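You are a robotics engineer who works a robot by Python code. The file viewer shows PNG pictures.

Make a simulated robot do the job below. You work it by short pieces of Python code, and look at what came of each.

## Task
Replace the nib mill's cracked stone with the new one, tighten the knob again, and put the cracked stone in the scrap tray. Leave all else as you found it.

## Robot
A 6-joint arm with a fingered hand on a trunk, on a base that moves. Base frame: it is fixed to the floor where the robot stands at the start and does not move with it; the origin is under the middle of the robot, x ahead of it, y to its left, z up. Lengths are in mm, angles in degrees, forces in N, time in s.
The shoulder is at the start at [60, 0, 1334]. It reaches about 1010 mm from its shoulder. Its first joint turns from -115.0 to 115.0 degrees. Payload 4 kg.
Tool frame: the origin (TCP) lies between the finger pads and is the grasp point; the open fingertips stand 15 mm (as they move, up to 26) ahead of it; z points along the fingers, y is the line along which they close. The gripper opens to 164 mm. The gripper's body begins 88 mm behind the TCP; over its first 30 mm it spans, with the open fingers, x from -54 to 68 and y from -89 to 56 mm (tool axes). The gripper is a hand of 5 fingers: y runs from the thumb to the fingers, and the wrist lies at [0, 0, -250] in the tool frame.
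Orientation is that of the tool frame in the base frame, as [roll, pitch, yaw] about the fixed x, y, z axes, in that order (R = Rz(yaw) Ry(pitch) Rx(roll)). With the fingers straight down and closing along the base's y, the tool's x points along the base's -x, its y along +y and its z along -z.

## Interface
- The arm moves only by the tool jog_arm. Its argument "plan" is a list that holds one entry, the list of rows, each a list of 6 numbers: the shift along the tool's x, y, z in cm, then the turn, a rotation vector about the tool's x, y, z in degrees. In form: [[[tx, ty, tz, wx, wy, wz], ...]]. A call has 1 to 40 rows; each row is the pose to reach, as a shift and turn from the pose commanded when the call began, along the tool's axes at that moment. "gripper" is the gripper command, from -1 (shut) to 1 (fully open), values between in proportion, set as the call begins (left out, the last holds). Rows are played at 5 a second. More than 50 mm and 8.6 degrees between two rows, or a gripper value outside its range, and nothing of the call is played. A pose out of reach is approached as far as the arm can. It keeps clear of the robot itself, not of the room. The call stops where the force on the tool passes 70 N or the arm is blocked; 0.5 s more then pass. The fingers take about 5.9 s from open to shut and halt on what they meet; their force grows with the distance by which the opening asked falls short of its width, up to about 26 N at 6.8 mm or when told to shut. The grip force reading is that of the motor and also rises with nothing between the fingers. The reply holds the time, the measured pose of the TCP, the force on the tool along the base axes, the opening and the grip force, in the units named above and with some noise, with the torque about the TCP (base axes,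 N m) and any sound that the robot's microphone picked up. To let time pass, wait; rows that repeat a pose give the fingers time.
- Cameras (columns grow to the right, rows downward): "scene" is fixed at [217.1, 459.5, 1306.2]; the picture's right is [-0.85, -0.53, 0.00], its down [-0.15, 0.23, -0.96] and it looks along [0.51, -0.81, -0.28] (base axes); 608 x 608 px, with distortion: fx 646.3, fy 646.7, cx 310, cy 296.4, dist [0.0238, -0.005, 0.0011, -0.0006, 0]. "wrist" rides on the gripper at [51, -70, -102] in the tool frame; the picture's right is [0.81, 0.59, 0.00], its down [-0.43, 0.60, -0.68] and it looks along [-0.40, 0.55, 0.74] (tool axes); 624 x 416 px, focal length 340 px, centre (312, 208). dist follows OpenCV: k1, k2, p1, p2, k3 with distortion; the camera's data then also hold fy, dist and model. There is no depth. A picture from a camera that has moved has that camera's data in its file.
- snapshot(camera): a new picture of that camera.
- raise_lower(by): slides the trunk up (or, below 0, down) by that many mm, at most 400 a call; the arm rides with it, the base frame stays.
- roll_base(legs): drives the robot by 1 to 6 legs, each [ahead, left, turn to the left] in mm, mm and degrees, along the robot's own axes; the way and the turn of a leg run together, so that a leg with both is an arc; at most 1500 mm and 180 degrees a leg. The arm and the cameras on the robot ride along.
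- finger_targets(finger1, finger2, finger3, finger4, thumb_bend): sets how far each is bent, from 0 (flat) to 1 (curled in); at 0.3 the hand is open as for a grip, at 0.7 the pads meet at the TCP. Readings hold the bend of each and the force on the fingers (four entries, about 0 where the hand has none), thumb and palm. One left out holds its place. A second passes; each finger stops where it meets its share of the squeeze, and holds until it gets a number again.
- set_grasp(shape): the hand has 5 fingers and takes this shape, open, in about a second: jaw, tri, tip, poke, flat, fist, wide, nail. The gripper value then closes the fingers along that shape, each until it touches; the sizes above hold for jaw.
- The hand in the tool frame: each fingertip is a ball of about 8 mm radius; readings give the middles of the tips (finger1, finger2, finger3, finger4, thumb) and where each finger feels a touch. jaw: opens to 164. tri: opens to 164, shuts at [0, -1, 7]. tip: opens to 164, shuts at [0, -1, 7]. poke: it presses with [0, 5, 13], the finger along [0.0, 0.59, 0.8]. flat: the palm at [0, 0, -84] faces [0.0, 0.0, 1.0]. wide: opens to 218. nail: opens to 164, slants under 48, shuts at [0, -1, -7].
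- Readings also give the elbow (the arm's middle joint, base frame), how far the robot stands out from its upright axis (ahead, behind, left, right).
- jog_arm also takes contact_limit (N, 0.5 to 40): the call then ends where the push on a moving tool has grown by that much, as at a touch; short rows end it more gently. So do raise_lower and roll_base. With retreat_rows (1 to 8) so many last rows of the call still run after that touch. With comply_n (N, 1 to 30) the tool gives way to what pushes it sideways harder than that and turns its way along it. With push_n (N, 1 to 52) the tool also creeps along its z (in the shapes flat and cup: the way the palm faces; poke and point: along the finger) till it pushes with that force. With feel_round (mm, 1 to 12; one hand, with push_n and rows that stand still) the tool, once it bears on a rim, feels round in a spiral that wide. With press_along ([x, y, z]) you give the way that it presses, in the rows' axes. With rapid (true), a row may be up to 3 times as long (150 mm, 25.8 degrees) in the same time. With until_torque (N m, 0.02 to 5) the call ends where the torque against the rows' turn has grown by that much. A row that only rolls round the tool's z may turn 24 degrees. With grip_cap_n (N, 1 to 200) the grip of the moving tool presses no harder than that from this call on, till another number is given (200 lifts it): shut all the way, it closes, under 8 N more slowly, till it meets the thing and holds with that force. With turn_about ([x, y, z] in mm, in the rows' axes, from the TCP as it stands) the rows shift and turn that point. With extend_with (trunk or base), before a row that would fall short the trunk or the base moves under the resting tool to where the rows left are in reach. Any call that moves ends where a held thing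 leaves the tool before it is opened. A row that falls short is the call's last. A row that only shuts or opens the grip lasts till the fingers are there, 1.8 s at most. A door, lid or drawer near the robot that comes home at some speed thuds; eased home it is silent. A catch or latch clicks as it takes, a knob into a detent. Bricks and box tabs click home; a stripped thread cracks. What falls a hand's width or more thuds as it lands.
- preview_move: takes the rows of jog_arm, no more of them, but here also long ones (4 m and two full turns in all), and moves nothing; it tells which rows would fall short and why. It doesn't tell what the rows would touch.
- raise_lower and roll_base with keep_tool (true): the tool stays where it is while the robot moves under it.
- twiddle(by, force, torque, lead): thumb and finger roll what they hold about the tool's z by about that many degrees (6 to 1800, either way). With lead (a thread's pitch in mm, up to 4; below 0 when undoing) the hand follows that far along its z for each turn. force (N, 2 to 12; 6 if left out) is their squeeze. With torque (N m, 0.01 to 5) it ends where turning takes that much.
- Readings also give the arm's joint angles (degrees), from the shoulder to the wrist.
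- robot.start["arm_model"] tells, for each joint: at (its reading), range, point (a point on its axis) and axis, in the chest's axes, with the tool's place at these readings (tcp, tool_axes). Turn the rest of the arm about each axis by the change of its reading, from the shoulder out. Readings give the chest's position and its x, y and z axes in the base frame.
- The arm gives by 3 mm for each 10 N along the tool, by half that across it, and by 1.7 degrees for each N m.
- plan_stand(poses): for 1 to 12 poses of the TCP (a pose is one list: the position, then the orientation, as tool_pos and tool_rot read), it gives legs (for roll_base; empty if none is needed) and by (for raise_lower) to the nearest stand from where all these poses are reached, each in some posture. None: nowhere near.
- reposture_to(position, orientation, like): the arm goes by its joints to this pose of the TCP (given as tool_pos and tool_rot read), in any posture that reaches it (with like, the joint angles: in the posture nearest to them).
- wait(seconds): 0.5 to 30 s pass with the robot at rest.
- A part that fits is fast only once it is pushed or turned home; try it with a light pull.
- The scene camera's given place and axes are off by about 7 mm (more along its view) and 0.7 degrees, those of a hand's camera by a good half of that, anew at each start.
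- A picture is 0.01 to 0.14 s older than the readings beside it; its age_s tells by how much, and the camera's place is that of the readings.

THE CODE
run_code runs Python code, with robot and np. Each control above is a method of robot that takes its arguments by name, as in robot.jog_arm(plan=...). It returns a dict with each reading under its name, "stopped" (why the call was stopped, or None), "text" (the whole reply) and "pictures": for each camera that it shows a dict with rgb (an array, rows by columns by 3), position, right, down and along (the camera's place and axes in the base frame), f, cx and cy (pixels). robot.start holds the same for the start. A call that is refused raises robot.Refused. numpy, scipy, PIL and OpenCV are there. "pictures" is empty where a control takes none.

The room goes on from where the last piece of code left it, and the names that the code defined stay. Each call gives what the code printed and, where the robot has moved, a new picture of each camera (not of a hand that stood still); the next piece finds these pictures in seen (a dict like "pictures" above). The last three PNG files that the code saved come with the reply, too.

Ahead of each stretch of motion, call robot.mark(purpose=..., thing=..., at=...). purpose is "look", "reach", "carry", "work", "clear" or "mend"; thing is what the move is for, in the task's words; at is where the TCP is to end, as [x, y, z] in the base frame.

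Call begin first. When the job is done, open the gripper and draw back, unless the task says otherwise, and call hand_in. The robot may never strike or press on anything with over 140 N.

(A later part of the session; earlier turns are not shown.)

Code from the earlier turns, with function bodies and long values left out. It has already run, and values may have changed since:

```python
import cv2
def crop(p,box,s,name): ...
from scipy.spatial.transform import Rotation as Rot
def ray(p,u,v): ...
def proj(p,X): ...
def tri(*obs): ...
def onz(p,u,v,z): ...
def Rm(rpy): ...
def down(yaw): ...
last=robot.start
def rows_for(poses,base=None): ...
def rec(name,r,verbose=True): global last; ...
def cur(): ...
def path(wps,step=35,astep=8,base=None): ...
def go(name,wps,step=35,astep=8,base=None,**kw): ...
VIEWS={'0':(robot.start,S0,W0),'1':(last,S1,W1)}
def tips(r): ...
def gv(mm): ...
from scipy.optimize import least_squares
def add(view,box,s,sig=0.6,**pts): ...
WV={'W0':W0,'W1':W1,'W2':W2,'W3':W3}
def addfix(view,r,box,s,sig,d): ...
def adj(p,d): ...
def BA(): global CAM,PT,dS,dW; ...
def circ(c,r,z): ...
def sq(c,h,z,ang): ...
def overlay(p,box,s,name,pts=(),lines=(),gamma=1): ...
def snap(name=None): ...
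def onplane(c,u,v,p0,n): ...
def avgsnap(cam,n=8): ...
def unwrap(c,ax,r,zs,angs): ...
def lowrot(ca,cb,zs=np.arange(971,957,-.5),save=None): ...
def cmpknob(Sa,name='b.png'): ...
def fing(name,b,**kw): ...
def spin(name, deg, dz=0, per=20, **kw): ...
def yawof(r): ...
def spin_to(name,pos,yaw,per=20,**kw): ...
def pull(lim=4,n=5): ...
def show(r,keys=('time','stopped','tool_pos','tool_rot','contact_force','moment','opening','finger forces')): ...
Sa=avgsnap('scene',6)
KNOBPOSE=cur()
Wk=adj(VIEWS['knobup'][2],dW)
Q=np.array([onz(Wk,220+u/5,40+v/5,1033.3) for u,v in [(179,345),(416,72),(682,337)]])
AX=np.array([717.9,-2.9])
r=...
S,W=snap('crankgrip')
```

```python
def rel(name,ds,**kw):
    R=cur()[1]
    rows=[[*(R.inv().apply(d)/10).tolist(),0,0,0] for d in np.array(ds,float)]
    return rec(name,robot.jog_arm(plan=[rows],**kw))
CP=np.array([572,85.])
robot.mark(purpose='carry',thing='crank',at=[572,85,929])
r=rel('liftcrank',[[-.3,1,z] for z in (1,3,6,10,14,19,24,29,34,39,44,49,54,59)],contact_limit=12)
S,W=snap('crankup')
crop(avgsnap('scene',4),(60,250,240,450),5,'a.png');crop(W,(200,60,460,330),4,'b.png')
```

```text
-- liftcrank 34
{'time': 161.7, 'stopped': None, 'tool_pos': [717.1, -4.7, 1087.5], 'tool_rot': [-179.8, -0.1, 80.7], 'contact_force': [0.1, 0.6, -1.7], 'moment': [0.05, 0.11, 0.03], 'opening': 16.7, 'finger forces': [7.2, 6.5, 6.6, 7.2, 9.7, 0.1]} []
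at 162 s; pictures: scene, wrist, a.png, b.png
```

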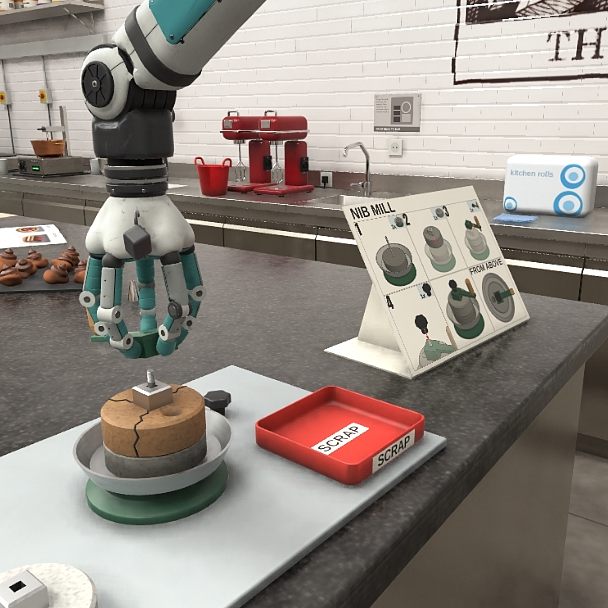

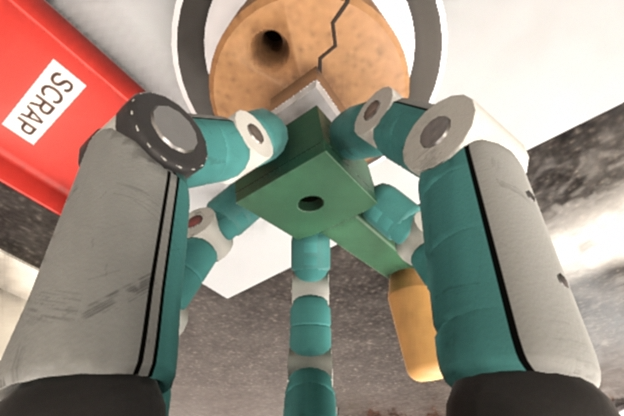

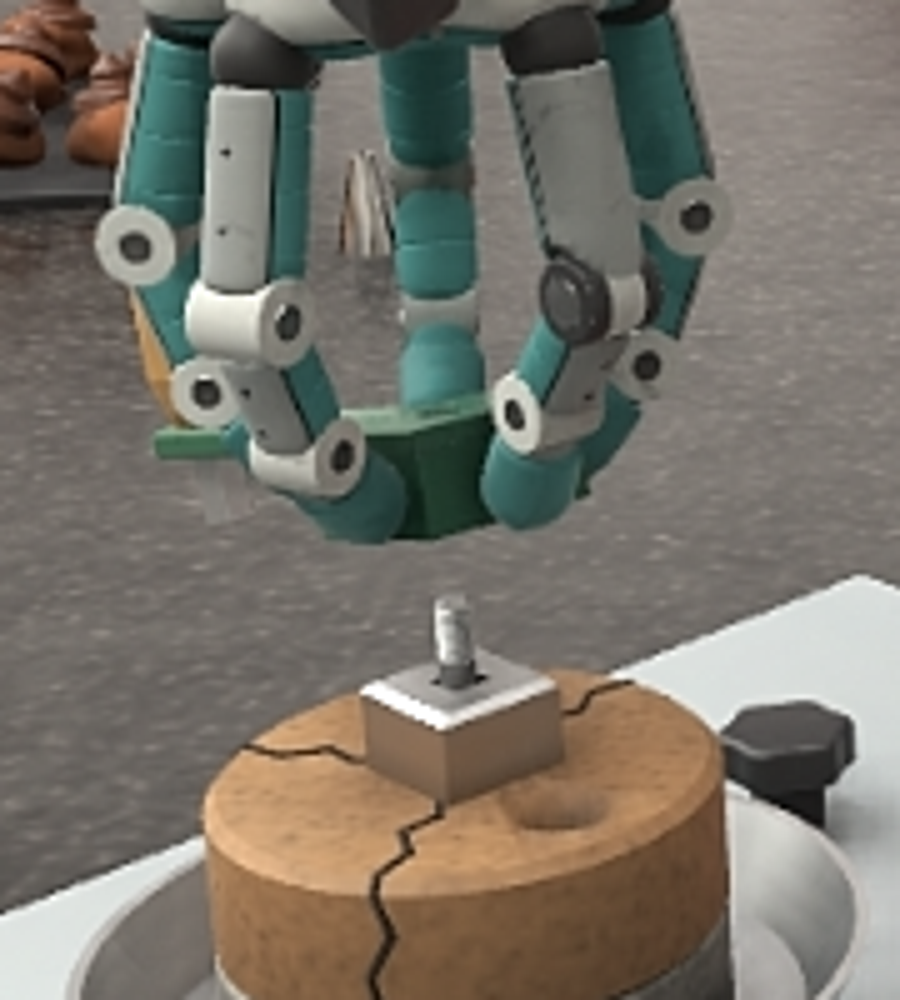

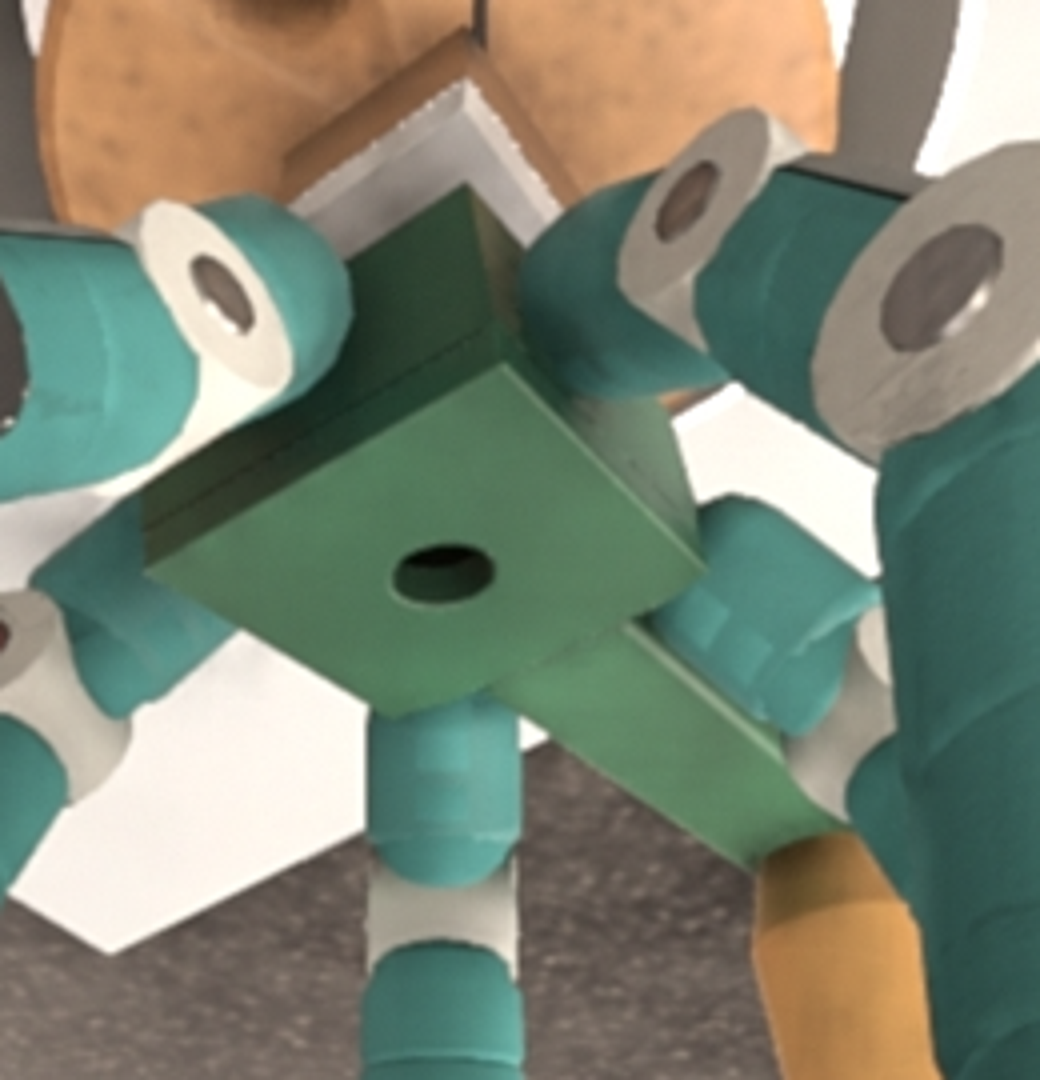

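```python
def toolcam(w,r):
    p=np.array(r['tool_pos']);R=Rm(r['tool_rot']).inv();q=dict(w)
    q['position']=R.apply(w['position']-p)
    for k in ('right','down','along'): q[k]=R.apply(w[k])
    return q
def pnp(obs,x0):
    # obs: (cam, model point, u, v)
    f=lambda x:np.concatenate([proj(c,x[:3]+Rot.from_rotvec(x[3:],degrees=True).apply(m))[0]-(u,v) for c,m,u,v in obs])
    s=least_squares(f,x0);return s.x,np.abs(s.fun).max()
h=19.5
MC={'C':(h,-h,0),'A':(-h,-h,0),'D':(h,h,0),'B':(-h,h,0),'Cb':(h,-h,21.3),'Ab':(-h,-h,21.3),'O':(0,0,0)}
TC=toolcam(W,last);print(TC['position'])
o={'C':(503,364),'A':(143,571),'D':(703,573),'B':(390,717),'Cb':(469,184),'O':(443,574)}
print(pnp([(TC,MC[k],200+u/4,60+v/4) for k,(u,v) in o.items()],np.zeros(6)))
Wg=toolcam(adj(VIEWS['crankgrip'][2],dW),VIEWS['crankgrip'][0])
o={'C':(326,146),'A':(236,201),'D':(383,213),'B':(302,253),'Cb':(322,110)}
print(pnp([(Wg,MC[k],u,v) for k,(u,v) in o.items()],np.zeros(6)))
# crank geometry from the first pictures
print('arm end top',tri((CAM['S'],50+806/4.5,290+301/4.5),(CAM['W1'],240+191/5,120+432/5)))
print('arm end bottom',tri((CAM['S'],50+806/4.5,290+321/4.5),(CAM['W1'],240+190/5,120+415/5),(CAM['W2'],270+60/5,698/5)))
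n=np.array([np.cos(np.radians(-8.5)),np.sin(np.radians(-8.5)),0])
for nm,uv in [('foot',(756,386)),('htop',(745,100)),('hbase',(752,302))]:
    X=onplane(CAM['S'],50+uv[0]/4.5,290+uv[1]/4.5,np.array([718,-3.6,1000]),n);print(nm,X,np.hypot(*(X[:2]-(718,-3.6))))
print(np.linalg.norm(onz(CAM['W3'],230+563/5,626/5,1033.3)-onz(CAM['W3'],230+690/5,550/5,1033.3)))
print(last['text'])
```

```text
[ 50.75638426 -68.23972721 -96.48781514]
(array([ 0.25283772,  1.04265218,  0.13008401, 15.02512884,  1.21699686,
        1.56907368]), np.float64(1.1544810925775693))
(array([ 2.87673282, -0.11569836, -3.35800133,  3.95910831,  0.23425629,
        0.14545602]), np.float64(0.573465886676388))
arm end top (array([ 693.2, -104.6, 1033.3]), [0.1, 0.1])
arm end bottom (array([ 694.1, -105.2, 1027.6]), [0.4, 0.4, 0.5])
foot [ 704.19602975  -95.96452164 1009.94721866] 93.39033382913024
htop [ 704.06283068  -96.85577743 1088.91220869] 94.2914880184824
hbase [ 704.19636571  -95.96227371 1033.66151727] 93.38806092952377
18.916923639957908
time: 161.7
tool_pos: [717.1, -4.7, 1087.5]
tool_rot: [-179.8, -0.1, 80.7]
contact_force: [0.1, 0.6, -1.7]
moment: [0.05, 0.11, 0.03]
opening: 16.7
grip_force: 18.6
shape: fingers
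bend: [0.6, 0.58, 0.59, 0.61, 0.62]
finger forces: [7.2, 6.5, 6.6, 7.2, 9.7, 0.1]
fingertips: [[25.9, -8.6, 7.3], [19.1, 26.4, 7.7], [-18.0, 25.5, 8.0], [-25.3, -7.3, 7.8], [0.3, -26.5, 8.3]]
touch: [[20.7, -8.5, 7.7], [19.8, 20.8, 6.1], [-18.4, 21.4, 5.9], [-20.0, -7.2, 8.1], [0.3, -20.6, 8.6]]
joint angles: [0.5, 50.3, 0.0, 73.0, 0.2, 56.7, 8.7]
elbow: [358.1, -5.5, 1528.8]
joints allow a turn about the tool's z of: [160.0, -180.0]
trunk travel left (down, up): [-862.0, 128.0]
robot x, y, heading: [0.4, -5.8, 0.1]
stands out: [787.0, 308.0, 308.0, 308.0]
chest position: [2.5, 1.0, 1333.6]
chest axes: [[1.0, 0.0, -0.0024], [0.0, 1.0, -0.0008], [0.0024, 0.0008, 1.0]]
at 162 s; pictures: none, as the robot has not moved
```

```python
r=fing('firm',[0.63,0.608,0.608,0.63,0.642]);print(r['text'])
S,W=snap('crankfirm');crop(W,(200,60,460,330),4,'b.png')
```

```text
-- firm 35
{'time': 163.0, 'stopped': None, 'tool_pos': [717.9, -3.5, 1088.1], 'tool_rot': [-179.8, -0.1, 80.7], 'contact_force': [-0.3, 0.8, -2.1], 'moment': [0.05, 0.13, 0.0], 'opening': 16.7, 'finger forces': [5.6, 3.4, 7.5, 6.0, 10.7, 0.0]} []
time: 163.0
tool_pos: [717.9, -3.5, 1088.1]
tool_rot: [-179.8, -0.1, 80.7]
contact_force: [-0.3, 0.8, -2.1]
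mean force: [-0.06, -0.03, -2.45]
moment: [0.05, 0.13, 0.0]
opening: 16.7
grip_force: 16.7
shape: fingers
bend: [0.6, 0.58, 0.58, 0.6, 0.62]
finger forces: [5.6, 3.4, 7.5, 6.0, 10.7, 0.0]
fingertips: [[25.9, -8.6, 7.3], [16.9, 28.8, 8.0], [-19.7, 25.4, 9.6], [-26.5, -9.3, 8.2], [0.3, -26.5, 8.3]]
touch: [[20.2, -7.8, 8.5], [17.1, 21.4, 6.0], [-19.1, 20.3, 7.5], [-19.6, -8.5, 8.1], [0.0, -21.4, 8.6]]
joint angles: [0.5, 50.2, 0.0, 73.2, 0.2, 56.6, 8.7]
elbow: [358.1, -5.5, 1528.8]
trunk travel left (down, up): [-862.0, 128.0]
robot x, y, heading: [0.4, -5.8, 0.1]
stands out: [786.0, 308.0, 308.0, 308.0]
chest position: [2.5, 1.0, 1333.6]
chest axes: [[1.0, 0.0, -0.0024], [0.0, 1.0, -0.0008], [0.0024, 0.0008, 1.0]]
at 163 s; pictures: scene, wrist, b.png
```

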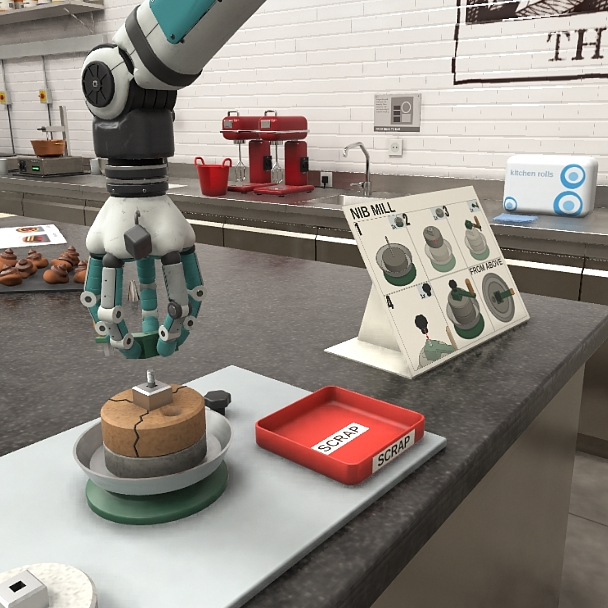

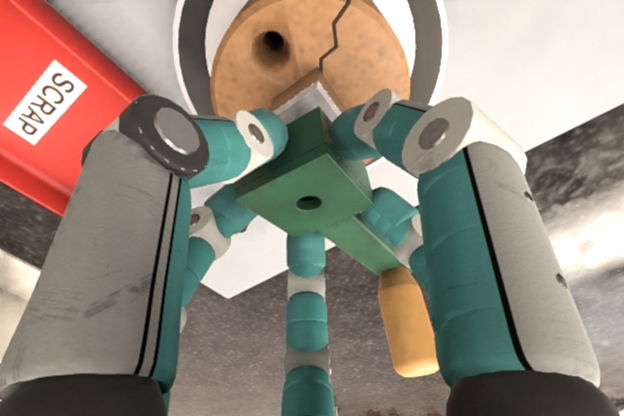

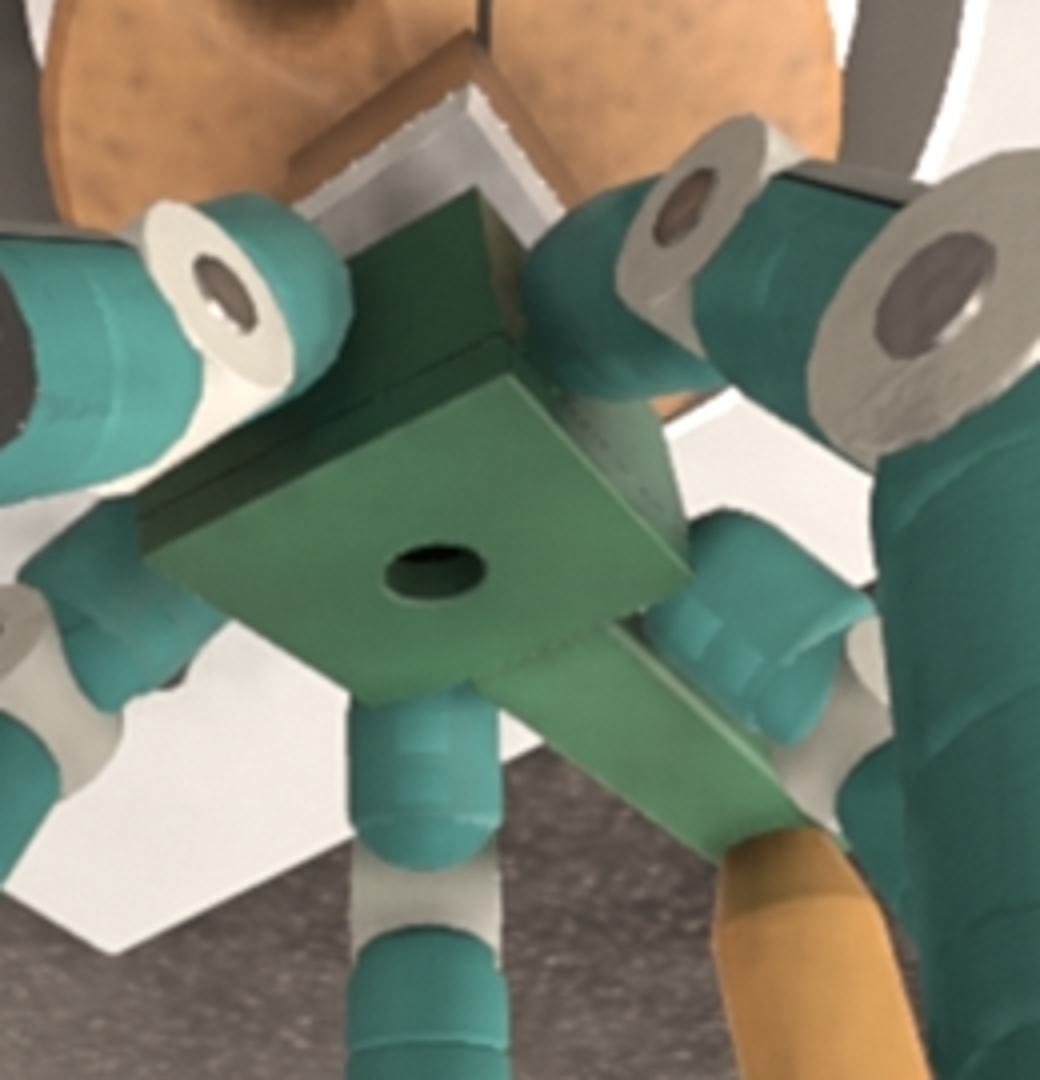

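```python
r=go('toCP',[([712,0,1091],down(74),4),([680,20,1098],down(45),14),([612,58,1080],down(7),18),([576,73,1030],down(-3),18),([570.5,75,985],down(-3),15),([570.5,75,964],down(-3),8)],astep=7)
S,W=snap('cranklow');crop(W,(200,60,460,330),4,'b.png');crop(S,(80,400,330,608),4,'a.png')
if not r['stopped']:
    r=go('setcrank',[([571.7,82,945],down(-3),3),([572,85,927],down(-3),2)],contact_limit=7)
    print(r['text'])
```

```text
-- toCP 36
{'time': 168.2, 'stopped': None, 'tool_pos': [571.0, 75.4, 963.4], 'tool_rot': [-180.0, 0.1, -3.0], 'contact_force': [-1.4, 0.3, -1.9], 'moment': [0.13, -0.01, -0.02], 'opening': 15.3, 'finger forces': [9.6, 5.4, 9.9, 8.4, 17.8, 0.0]} []
-- setcrank 37
{'time': 172.4, 'stopped': "stopped in row 17: the force on the tool changed by as much as was asked; the commanded pose now lies on the row's line, as far along as the tool got", 'tool_pos': [572.3, 83.5, 930.9], 'tool_rot': [179.0, 0.2, -2.9], 'contact_force': [0.3, 0.2, 1.2], 'moment': [-0.16, 0.0, 0.04], 'opening': 14.8, 'finger forces': [9.9, 4.7, 9.1, 8.9, 16.4, 0.0]} []
time: 172.4
tool_pos: [572.3, 83.5, 930.9]
tool_rot: [179.0, 0.2, -2.9]
contact_force: [0.3, 0.2, 1.2]
moment: [-0.16, 0.0, 0.04]
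opening: 14.8
grip_force: 24.5
shape: fingers
bend: [0.61, 0.58, 0.58, 0.6, 0.62]
finger forces: [9.9, 4.7, 9.1, 8.9, 16.4, 0.0]
fingertips: [[24.8, -7.0, 7.0], [16.6, 27.8, 7.1], [-17.5, 26.2, 9.3], [-25.7, -7.6, 7.1], [-0.6, -24.0, 6.7]]
touch: [[20.3, -7.5, 7.1], [17.3, 22.2, 6.9], [-18.9, 21.7, 7.7], [-20.1, -5.8, 8.9], [-0.5, -18.9, 6.7]]
joint angles: [-9.7, 51.1, 0.0, 101.8, -2.0, 27.4, 104.4]
elbow: [354.2, 51.0, 1526.4]
joints allow a turn about the tool's z of: [70.0, -270.0]
trunk travel left (down, up): [-862.0, 128.0]
robot x, y, heading: [0.4, -5.8, 0.1]
stands out: [650.0, 308.0, 308.0, 308.0]
chest position: [1.8, 1.6, 1333.6]
chest axes: [[1.0, 0.0, -0.0019], [0.0, 1.0, -0.0012], [0.0019, 0.0012, 1.0]]
stopped in row 17: the force on the tool changed by as much as was asked; the commanded pose now lies on the row's line, as far along as the tool got
at 172 s; pictures: scene, wrist, b.png, a.png
```

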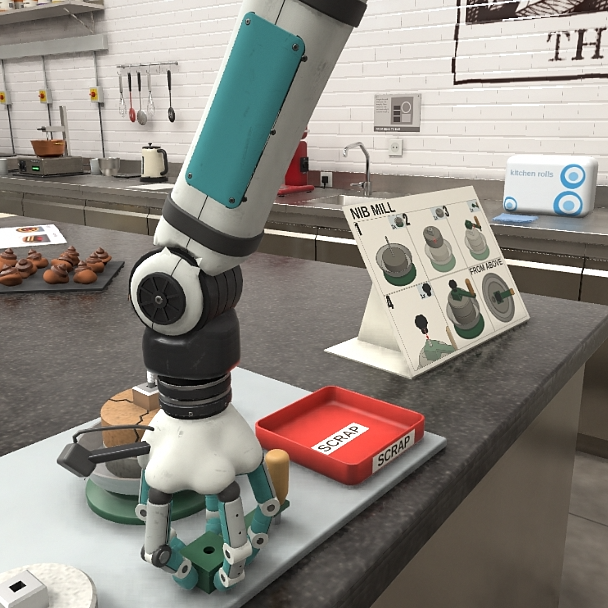

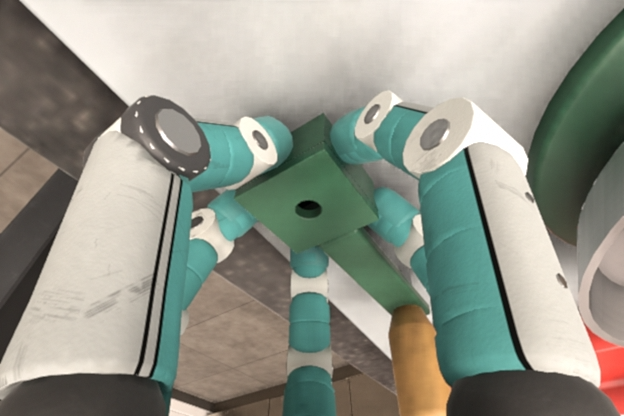

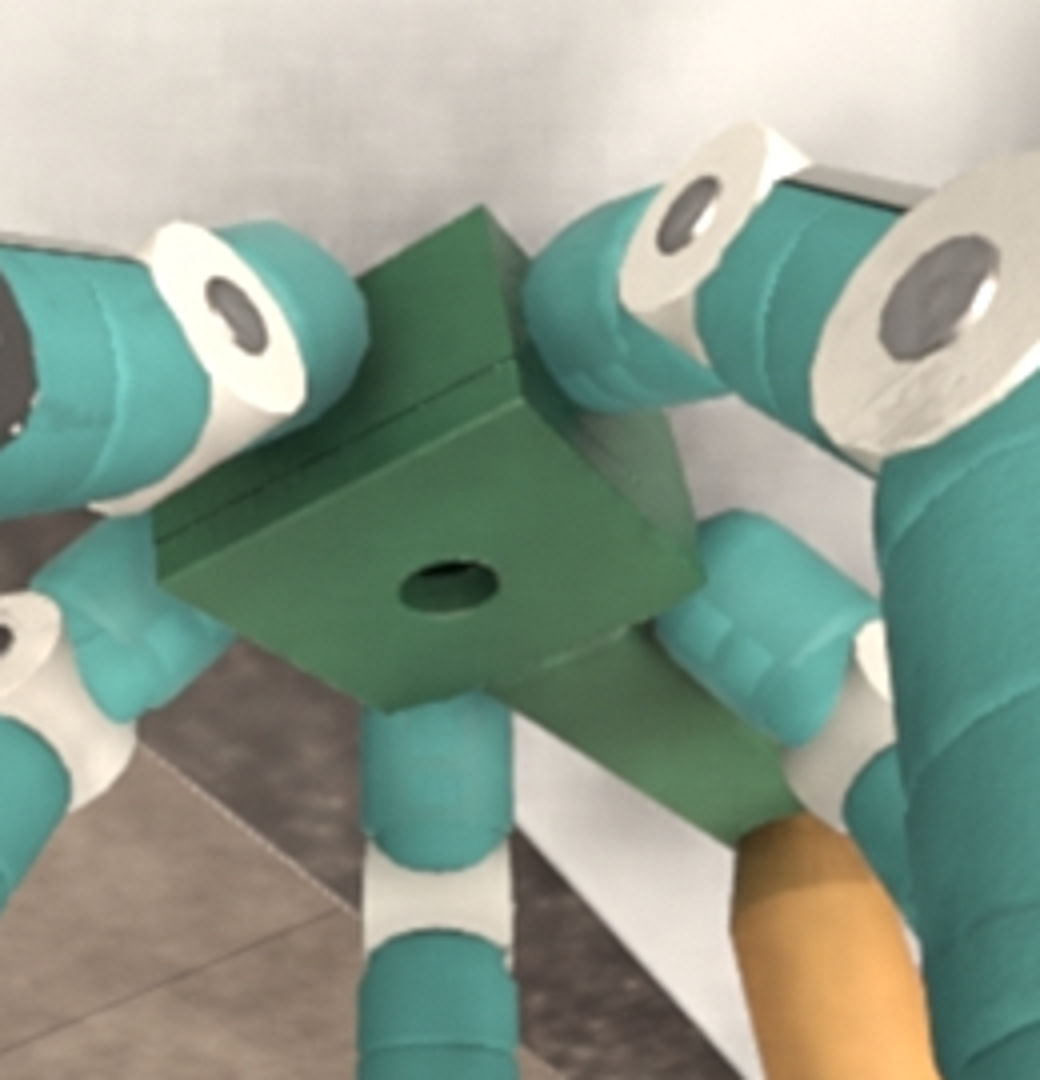

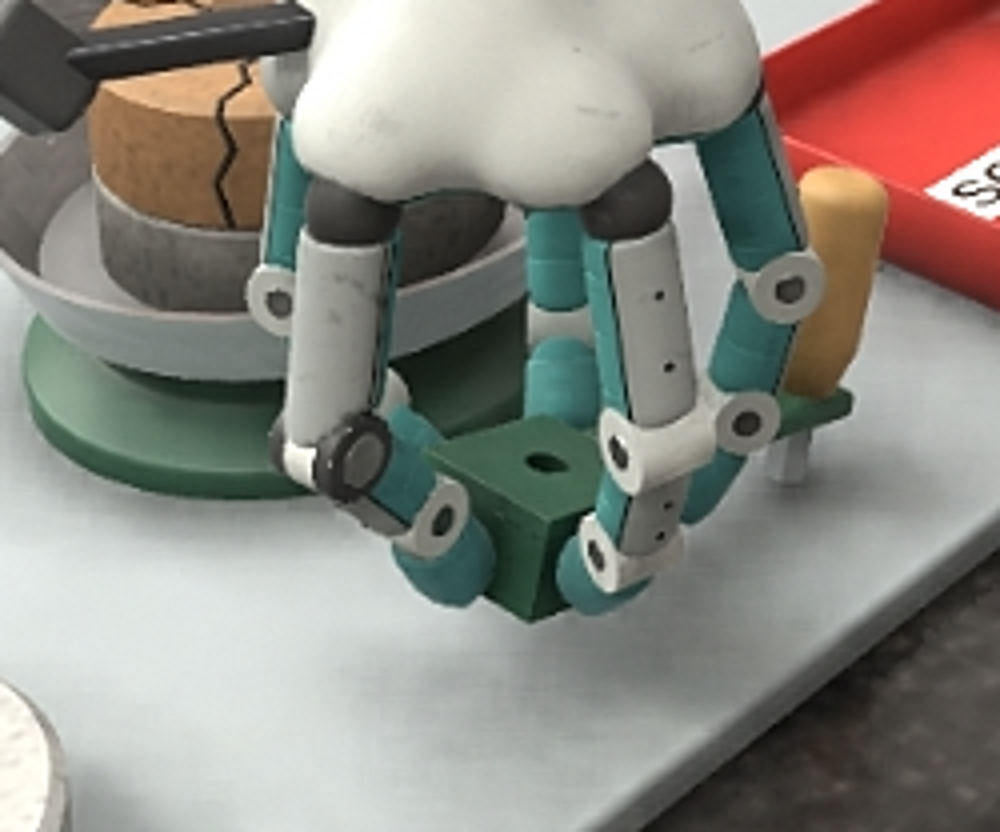

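```python
VIEWS['crankset']=(last,seen['scene'],seen['wrist'])
robot.mark(purpose='clear',thing='crank',at=[575,82,1030])
r=fing('open',0.37);print(r['bend'],r['fingertips'])
r=go('up',[([572,84,955],down(-3),12),([578,80,1030],down(-3),25)])
S,W=snap('crankleft');crop(W,(200,30,460,300),4,'b.png')
robot.mark(purpose='reach',thing='cracked stone',at=[718,-3,998])
r=go('tostone',[([620,56,1080],down(-5)),([690,13,1095],down(-8.5)),([*AX,1075],down(-8.5),20)]);print(r['bend'],r['fingertips'])
S,W=snap('overstone')
overlay(W,(180,0,440,240),4,'c.png',lines=[circ(AX,54.5,1007),circ(AX,3,1047.5),sq(AX,15,1028,80)])
crop(S,(150,430,330,608),5,'a.png')
```

```text
-- open 38
{'time': 173.7, 'stopped': None, 'tool_pos': [572.2, 83.3, 930.5], 'tool_rot': [179.8, -0.4, -2.8], 'contact_force': [-0.2, 0.3, 0.5], 'moment': [0.01, -0.02, -0.02], 'opening': 68.8, 'finger forces': [0.1, 0.0, 0.1, 0.0, 0.0, 0.1]} []
[0.42, 0.38, 0.38, 0.42, 0.39] [[61.6, -19.2, 9.6], [41.4, 60.4, 8.5], [-43.4, 59.0, 8.9], [-61.5, -19.9, 10.7], [0.7, -75.8, 7.3]]
-- up 39
{'time': 175.6, 'stopped': None, 'tool_pos': [578.2, 79.7, 1031.2], 'tool_rot': [-179.7, 0.1, -3.4], 'contact_force': [-0.2, 0.1, 1.3], 'moment': [0.01, 0.0, -0.02], 'opening': 73.9, 'finger forces': [0.1, 0.0, 0.1, 0.0, 0.0, 0.0]} []
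-- tostone 40
{'time': 177.3, 'stopped': None, 'tool_pos': [718.5, -3.2, 1074.4], 'tool_rot': [180.0, 0.3, -8.1], 'contact_force': [-0.4, -0.7, 0.3], 'moment': [-0.04, -0.02, -0.02], 'opening': 73.9, 'finger forces': [0.0, 0.0, 0.0, 0.1, 0.1, 0.1]} []
[0.37, 0.37, 0.37, 0.37, 0.37] [[72.1, -24.1, 6.9], [43.9, 59.9, 7.1], [-44.0, 60.7, 6.4], [-72.2, -22.8, 6.6], [0.7, -75.8, 7.3]]
at 177 s; pictures: scene, wrist, b.png, c.png, a.png
```

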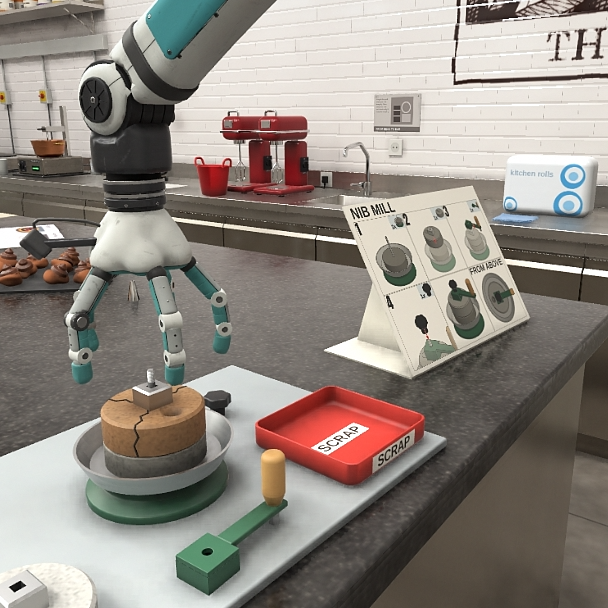

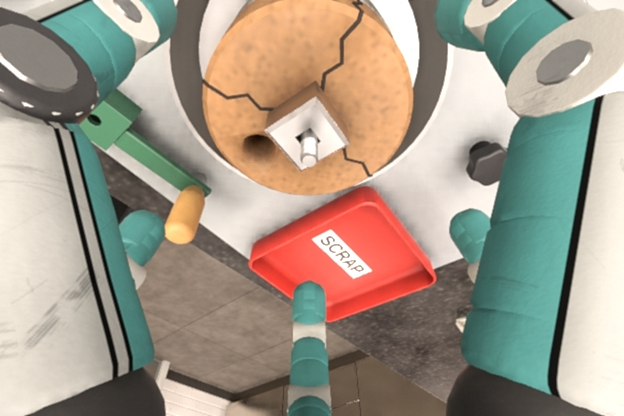

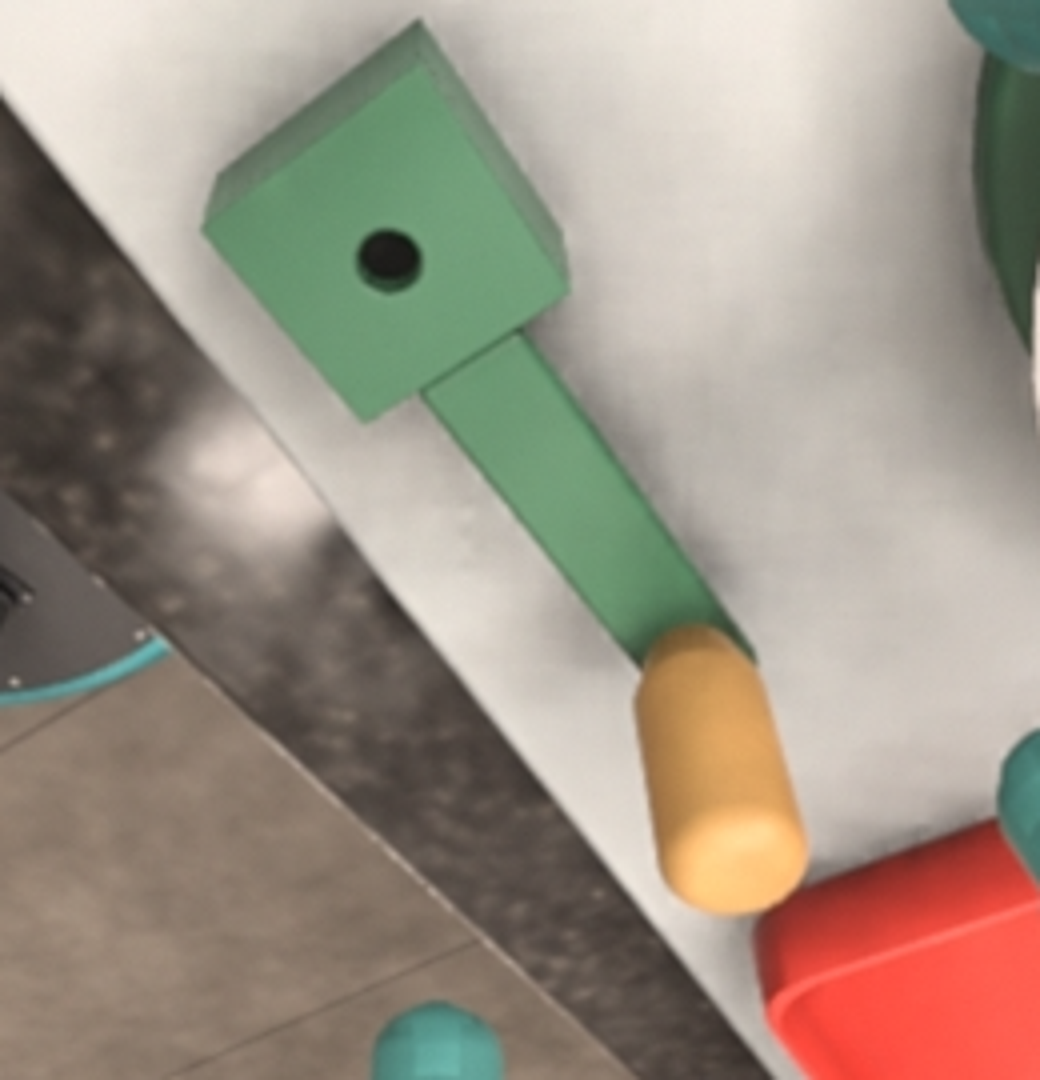

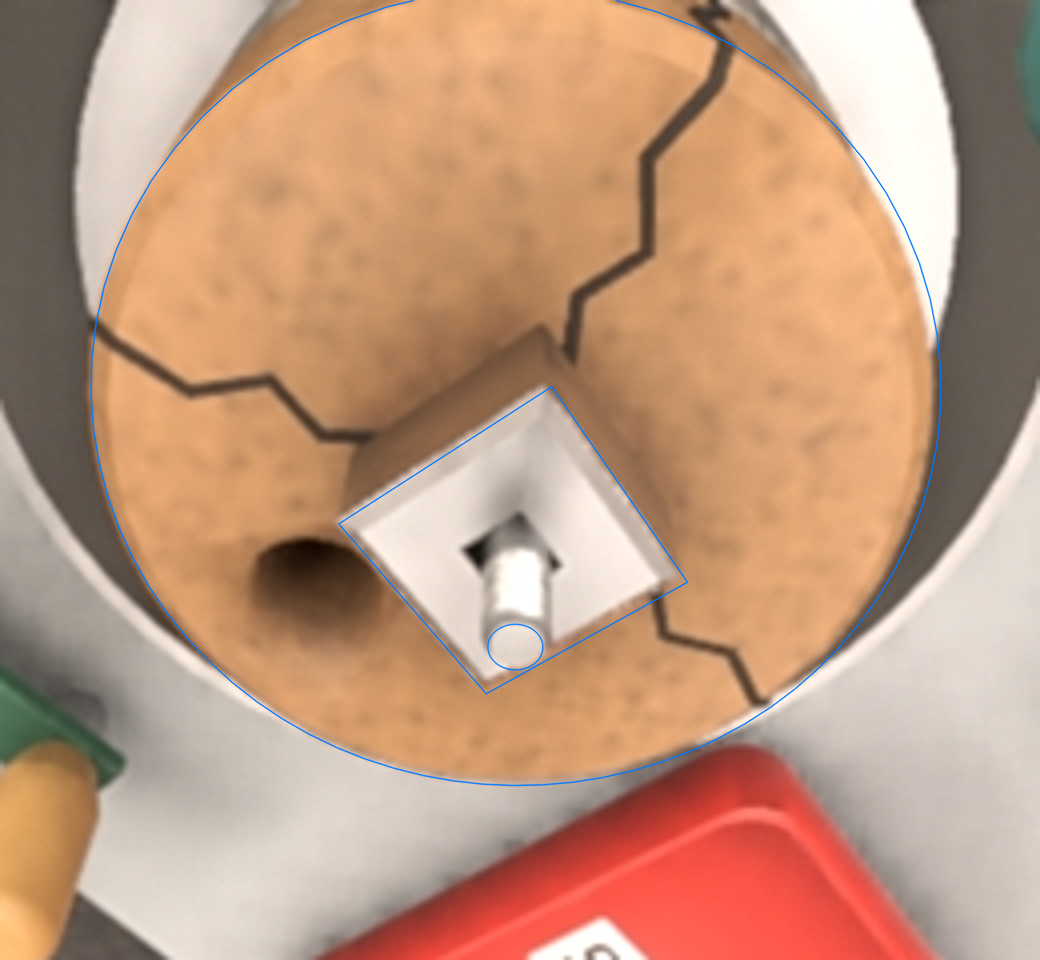

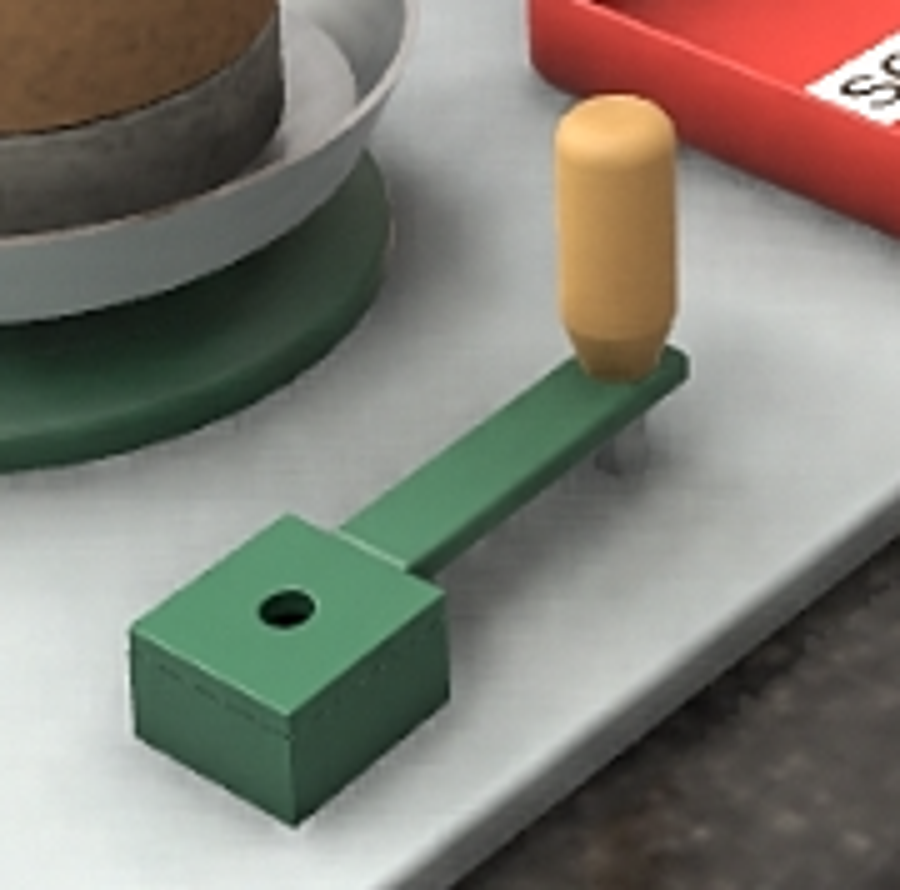

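```python
print(tri((CAM['S'],240+560/5,360+523/5),(CAM['W3'],250+38/5,140+385/5),(CAM['W0'],120+955/5,120+710/5)))
for c,pts in [(CAM['W0'],[(120+300/5,120+432/5),(120+830/5,120+532/5),(120+730/5,120+795/5),(120+290/5,120+718/5)]),(CAM['S'],[(240+690/5,360+197/5),(240+760/5,360+400/5),(240+300/5,360+427/5),(240+270/5,360+212/5)])]:
    Q=np.array([onz(c,u,v,941) for u,v in pts])
    print(Rot.from_euler('z',8.5,degrees=True).apply(Q-[590,-191.3,0]).round(1))
r=go('atstone',[([*AX,1030],down(-8.5),16),([*AX,1001],down(-8.5),10)])
if not r['stopped']:
    r=fing('grip',0.462);print(r['text'])
S,W=snap('stonegrip')
```

```text
(array([ 527.7, -107. ,  939.7]), [0.8, 0.8, 0.7])
[[ 7.10e+00 -8.08e+01  9.41e+02]
 [-8.02e+01  7.00e-01  9.41e+02]
 [-4.10e+00  7.62e+01  9.41e+02]
 [ 7.86e+01 -5.40e+00  9.41e+02]]
[[-2.60e+00 -7.89e+01  9.41e+02]
 [-7.83e+01  2.80e+00  9.41e+02]
 [-3.50e+00  8.12e+01  9.41e+02]
 [ 7.81e+01 -5.00e-01  9.41e+02]]
-- atstone 41
{'time': 179.0, 'stopped': None, 'tool_pos': [717.1, -0.8, 1000.8], 'tool_rot': [179.7, -0.4, -8.7], 'contact_force': [0.0, -0.2, 0.3], 'moment': [0.01, 0.01, -0.02], 'opening': 73.9, 'finger forces': [0.1, 0.1, 0.1, 0.0, 0.0, 0.1]} []
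-- grip 42
{'time': 180.2, 'stopped': None, 'tool_pos': [718.0, -0.2, 997.7], 'tool_rot': [179.6, -0.3, -8.6], 'contact_force': [0.8, 4.0, -0.1], 'moment': [-0.02, 0.03, 0.03], 'opening': 54.2, 'finger forces': [4.9, 6.6, 7.4, 4.4, 12.7, 0.0]} []
time: 180.2
tool_pos: [718.0, -0.2, 997.7]
tool_rot: [179.6, -0.3, -8.6]
contact_force: [0.8, 4.0, -0.1]
mean force: [0.02, 1.0, 0.07]
moment: [-0.02, 0.03, 0.03]
opening: 54.2
grip_force: 18.0
shape: fingers
bend: [0.45, 0.44, 0.44, 0.46, 0.45]
finger forces: [4.9, 6.6, 7.4, 4.4, 12.7, 0.0]
fingertips: [[55.9, -16.4, 6.1], [35.8, 50.3, 6.7], [-36.5, 50.8, 6.5], [-55.3, -18.0, 6.1], [-0.9, -57.7, 5.9]]
touch: [[49.8, -16.0, 5.5], [31.4, 46.1, 7.0], [-31.3, 45.9, 7.2], [-50.6, -15.6, 5.8], [2.2, -52.8, 6.1]]
joint angles: [0.0, 58.5, 0.0, 72.1, -0.5, 49.0, 99.0]
elbow: [378.0, -2.4, 1484.4]
trunk travel left (down, up): [-862.0, 128.0]
robot x, y, heading: [0.4, -5.7, 0.1]
stands out: [805.0, 308.0, 308.0, 308.0]
chest position: [4.3, 1.7, 1334.1]
chest axes: [[1.0, 0.0003, -0.0027], [-0.0003, 1.0, -0.0013], [0.0027, 0.0013, 1.0]]
at 180 s; pictures: scene, wrist
```

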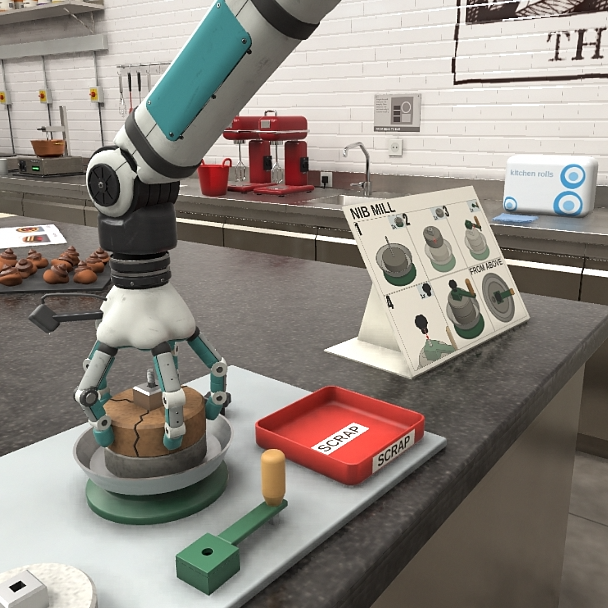

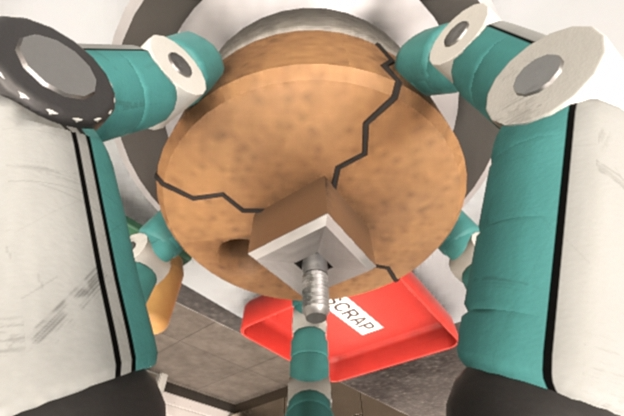

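```python
TRAY=np.array([589.7,-191.7])
r=fing('firm',[0.475,0.468,0.468,0.475,0.468]);print(r['bend'],r['grip_force'])
robot.mark(purpose='carry',thing='cracked stone',at=[589.7,-191.7,939])
r=rel('lift',[[0,0,z] for z in (1,3,5,8,11,15,15,15)],contact_limit=20);print(r['text'])
S,W=snap('stonelift');crop(S,(60,340,250,540),5,'a.png')
```

```text
-- firm 43
{'time': 181.5, 'stopped': None, 'tool_pos': [717.5, -1.1, 1000.6], 'tool_rot': [179.8, -0.3, -8.6], 'contact_force': [0.1, 1.3, 0.1], 'moment': [0.0, 0.0, 0.05], 'opening': 55.1, 'finger forces': [3.5, 4.7, 5.0, 3.3, 5.3, 0.0]} []
[0.45, 0.44, 0.44, 0.45, 0.45] 11.0
-- lift 44
{'time': 183.2, 'stopped': None, 'tool_pos': [717.2, -1.8, 1013.3], 'tool_rot': [179.7, -0.3, -8.7], 'contact_force': [0.1, 0.3, -8.9], 'moment': [0.0, 0.03, 0.01], 'opening': 54.2, 'finger forces': [7.9, 8.1, 7.4, 6.5, 8.0, 0.0]} []
time: 183.2
tool_pos: [717.2, -1.8, 1013.3]
tool_rot: [179.7, -0.3, -8.7]
contact_force: [0.1, 0.3, -8.9]
mean force: [0.14, 0.11, -9.73]
moment: [0.0, 0.03, 0.01]
opening: 54.2
grip_force: 19.3
shape: fingers
bend: [0.45, 0.45, 0.45, 0.46, 0.45]
finger forces: [7.9, 8.1, 7.4, 6.5, 8.0, 0.0]
fingertips: [[55.8, -19.6, 8.4], [36.4, 48.4, 7.2], [-36.1, 46.6, 6.6], [-54.5, -18.7, 6.3], [0.0, -59.9, 7.4]]
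touch: [[51.8, -17.7, 7.7], [32.6, 44.6, 6.7], [-32.1, 43.5, 7.0], [-49.0, -16.8, 7.0], [1.2, -53.5, 7.1]]
joint angles: [0.2, 57.0, 0.0, 72.8, -0.4, 49.8, 98.8]
elbow: [377.5, -2.2, 1492.0]
joints allow a turn about the tool's z of: [70.0, -270.0]
trunk travel left (down, up): [-862.0, 128.0]
robot x, y, heading: [0.4, -5.9, 0.1]
stands out: [803.0, 308.0, 308.0, 308.0]
chest position: [4.1, 0.7, 1332.5]
chest axes: [[1.0, -0.0001, -0.0031], [0.0001, 1.0, -0.0008], [0.0031, 0.0008, 1.0]]
at 183 s; pictures: scene, wrist, a.png
```

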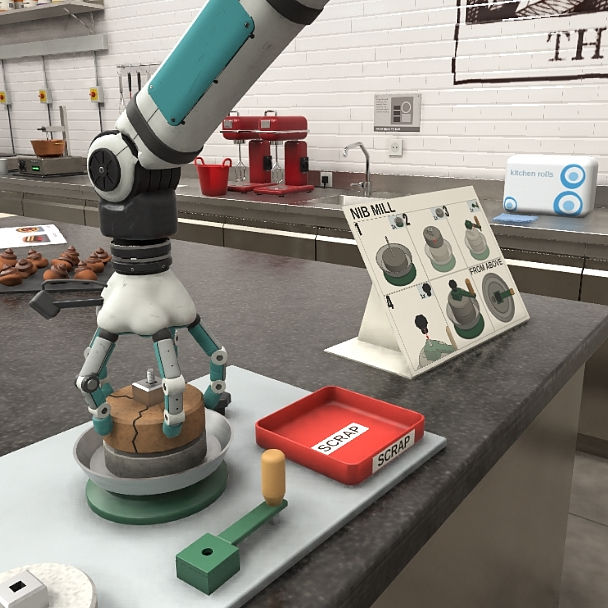

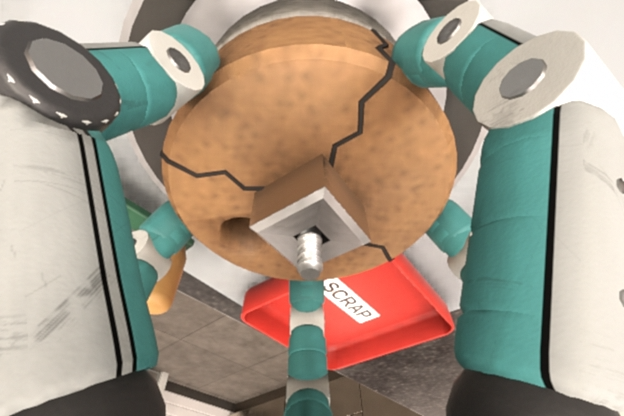

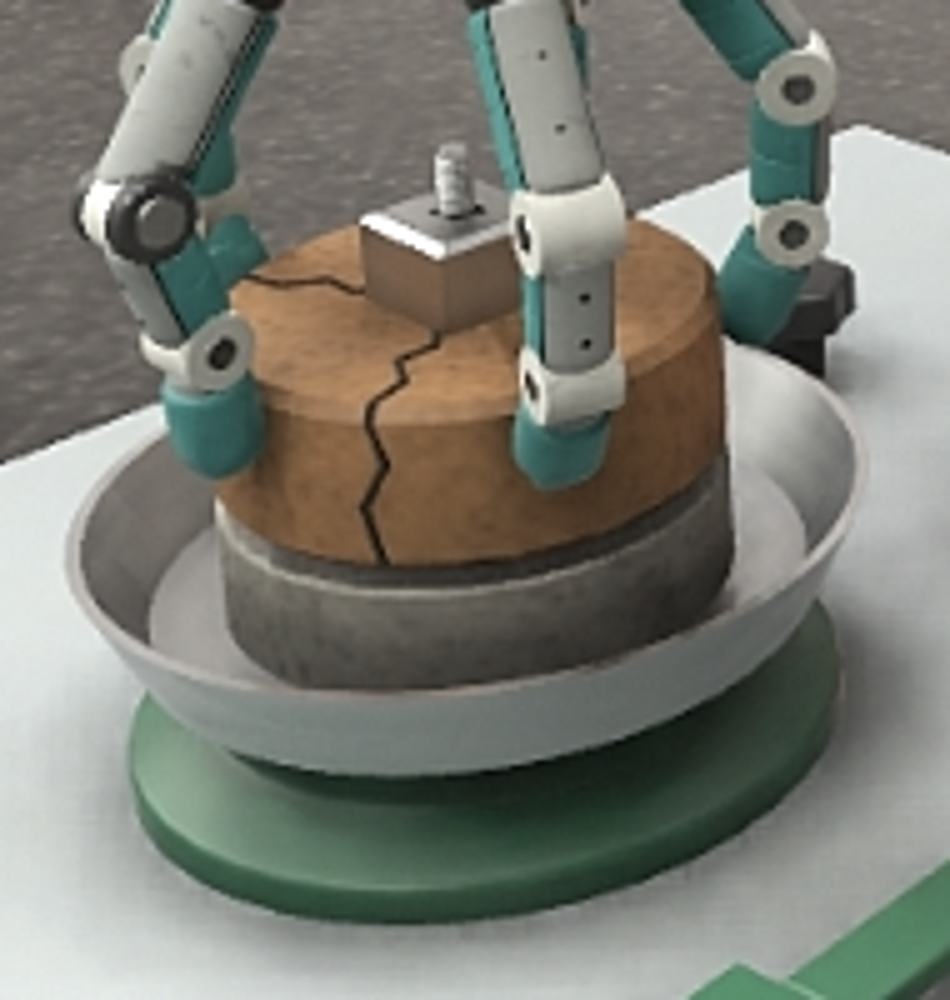

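```python
def inhand_shift(Wa,Wb,box):
    a,b=[cv2.cvtColor(w['rgb'],cv2.COLOR_RGB2GRAY)[box[1]:box[3],box[0]:box[2]].astype(np.float32) for w in (Wa,Wb)]
    M=np.eye(2,3,dtype=np.float32)
    cc,M=cv2.findTransformECC(a,b,M,cv2.MOTION_TRANSLATION);return M[:,2].round(2),round(cc,3)
Wa=W
r=rec('w',robot.wait(seconds=2));print(r['grip_force'],r['mean force'])
S,W=snap('stonelift2');print(inhand_shift(Wa,W,(220,150,370,220)))
```

```text
-- w 45
{'time': 185.2, 'stopped': None, 'tool_pos': [717.4, -1.6, 1013.3], 'tool_rot': [179.7, -0.3, -8.7], 'contact_force': [-0.1, 0.6, -9.8], 'moment': [-0.01, 0.03, -0.01], 'opening': 54.2, 'finger forces': [7.8, 8.1, 7.3, 6.6, 8.1, 0.1]} []
18.9 [-0.25, 0.07, -9.94]
(array([0.05, 0.08], dtype=float32), 0.999)
at 185 s; pictures: scene, wrist
```

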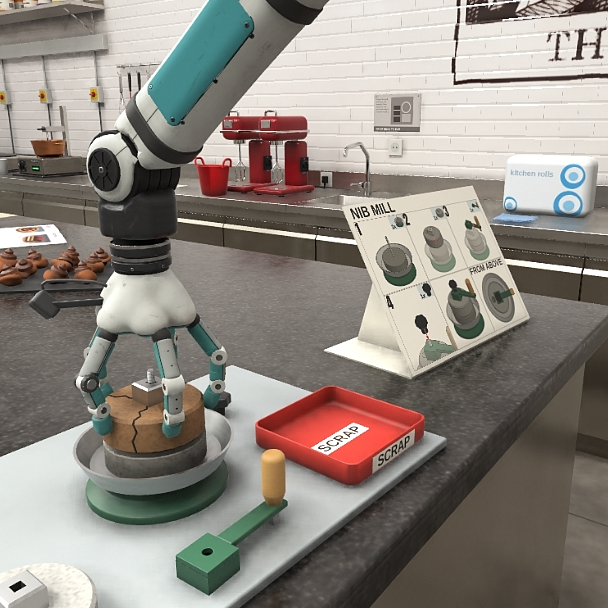

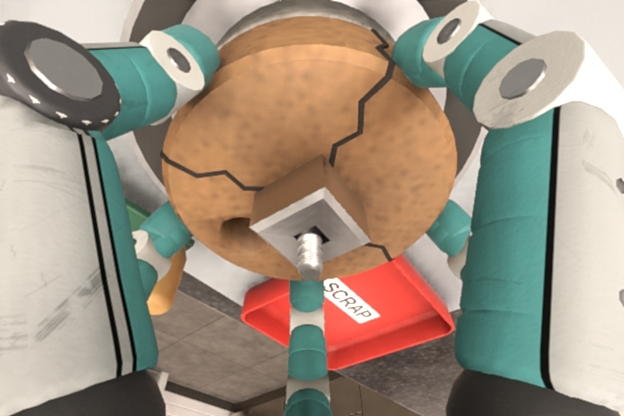

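```python
r=rel('lift',[[0,0,z] for z in (3,8,14,20,25,28)])
S,W=snap();sh=inhand_shift(Wa,W,(220,150,370,220));print(sh)
if np.abs(sh[0]).max()<1:
    r=rel('lift',[[0,0,z] for z in (3,8,14,20,26,32,38,44,50,55,58)])
    S,W=snap('stoneup');print(inhand_shift(Wa,W,(220,150,370,220)))
crop(S,(60,280,250,500),4.5,'a.png')
```

```text
-- lift 46
{'time': 186.9, 'stopped': None, 'tool_pos': [717.5, -1.6, 1043.4], 'tool_rot': [179.7, -0.3, -8.7], 'contact_force': [-0.7, 1.2, -10.0], 'moment': [-0.01, 0.0, 0.01], 'opening': 54.2, 'finger forces': [8.0, 8.1, 7.3, 6.5, 8.1, 0.0]} []
(array([0.1 , 0.06], dtype=float32), 0.995)
-- lift 47
{'time': 189.4, 'stopped': None, 'tool_pos': [717.3, -1.7, 1101.8], 'tool_rot': [179.8, -0.4, -8.8], 'contact_force': [-1.4, -0.1, -9.0], 'moment': [-0.01, 0.0, 0.0], 'opening': 54.2, 'finger forces': [7.9, 8.1, 7.2, 6.6, 8.1, 0.0]} []
(array([0.16, 0.05], dtype=float32), 0.992)
at 189 s; pictures: scene, wrist, a.png
```

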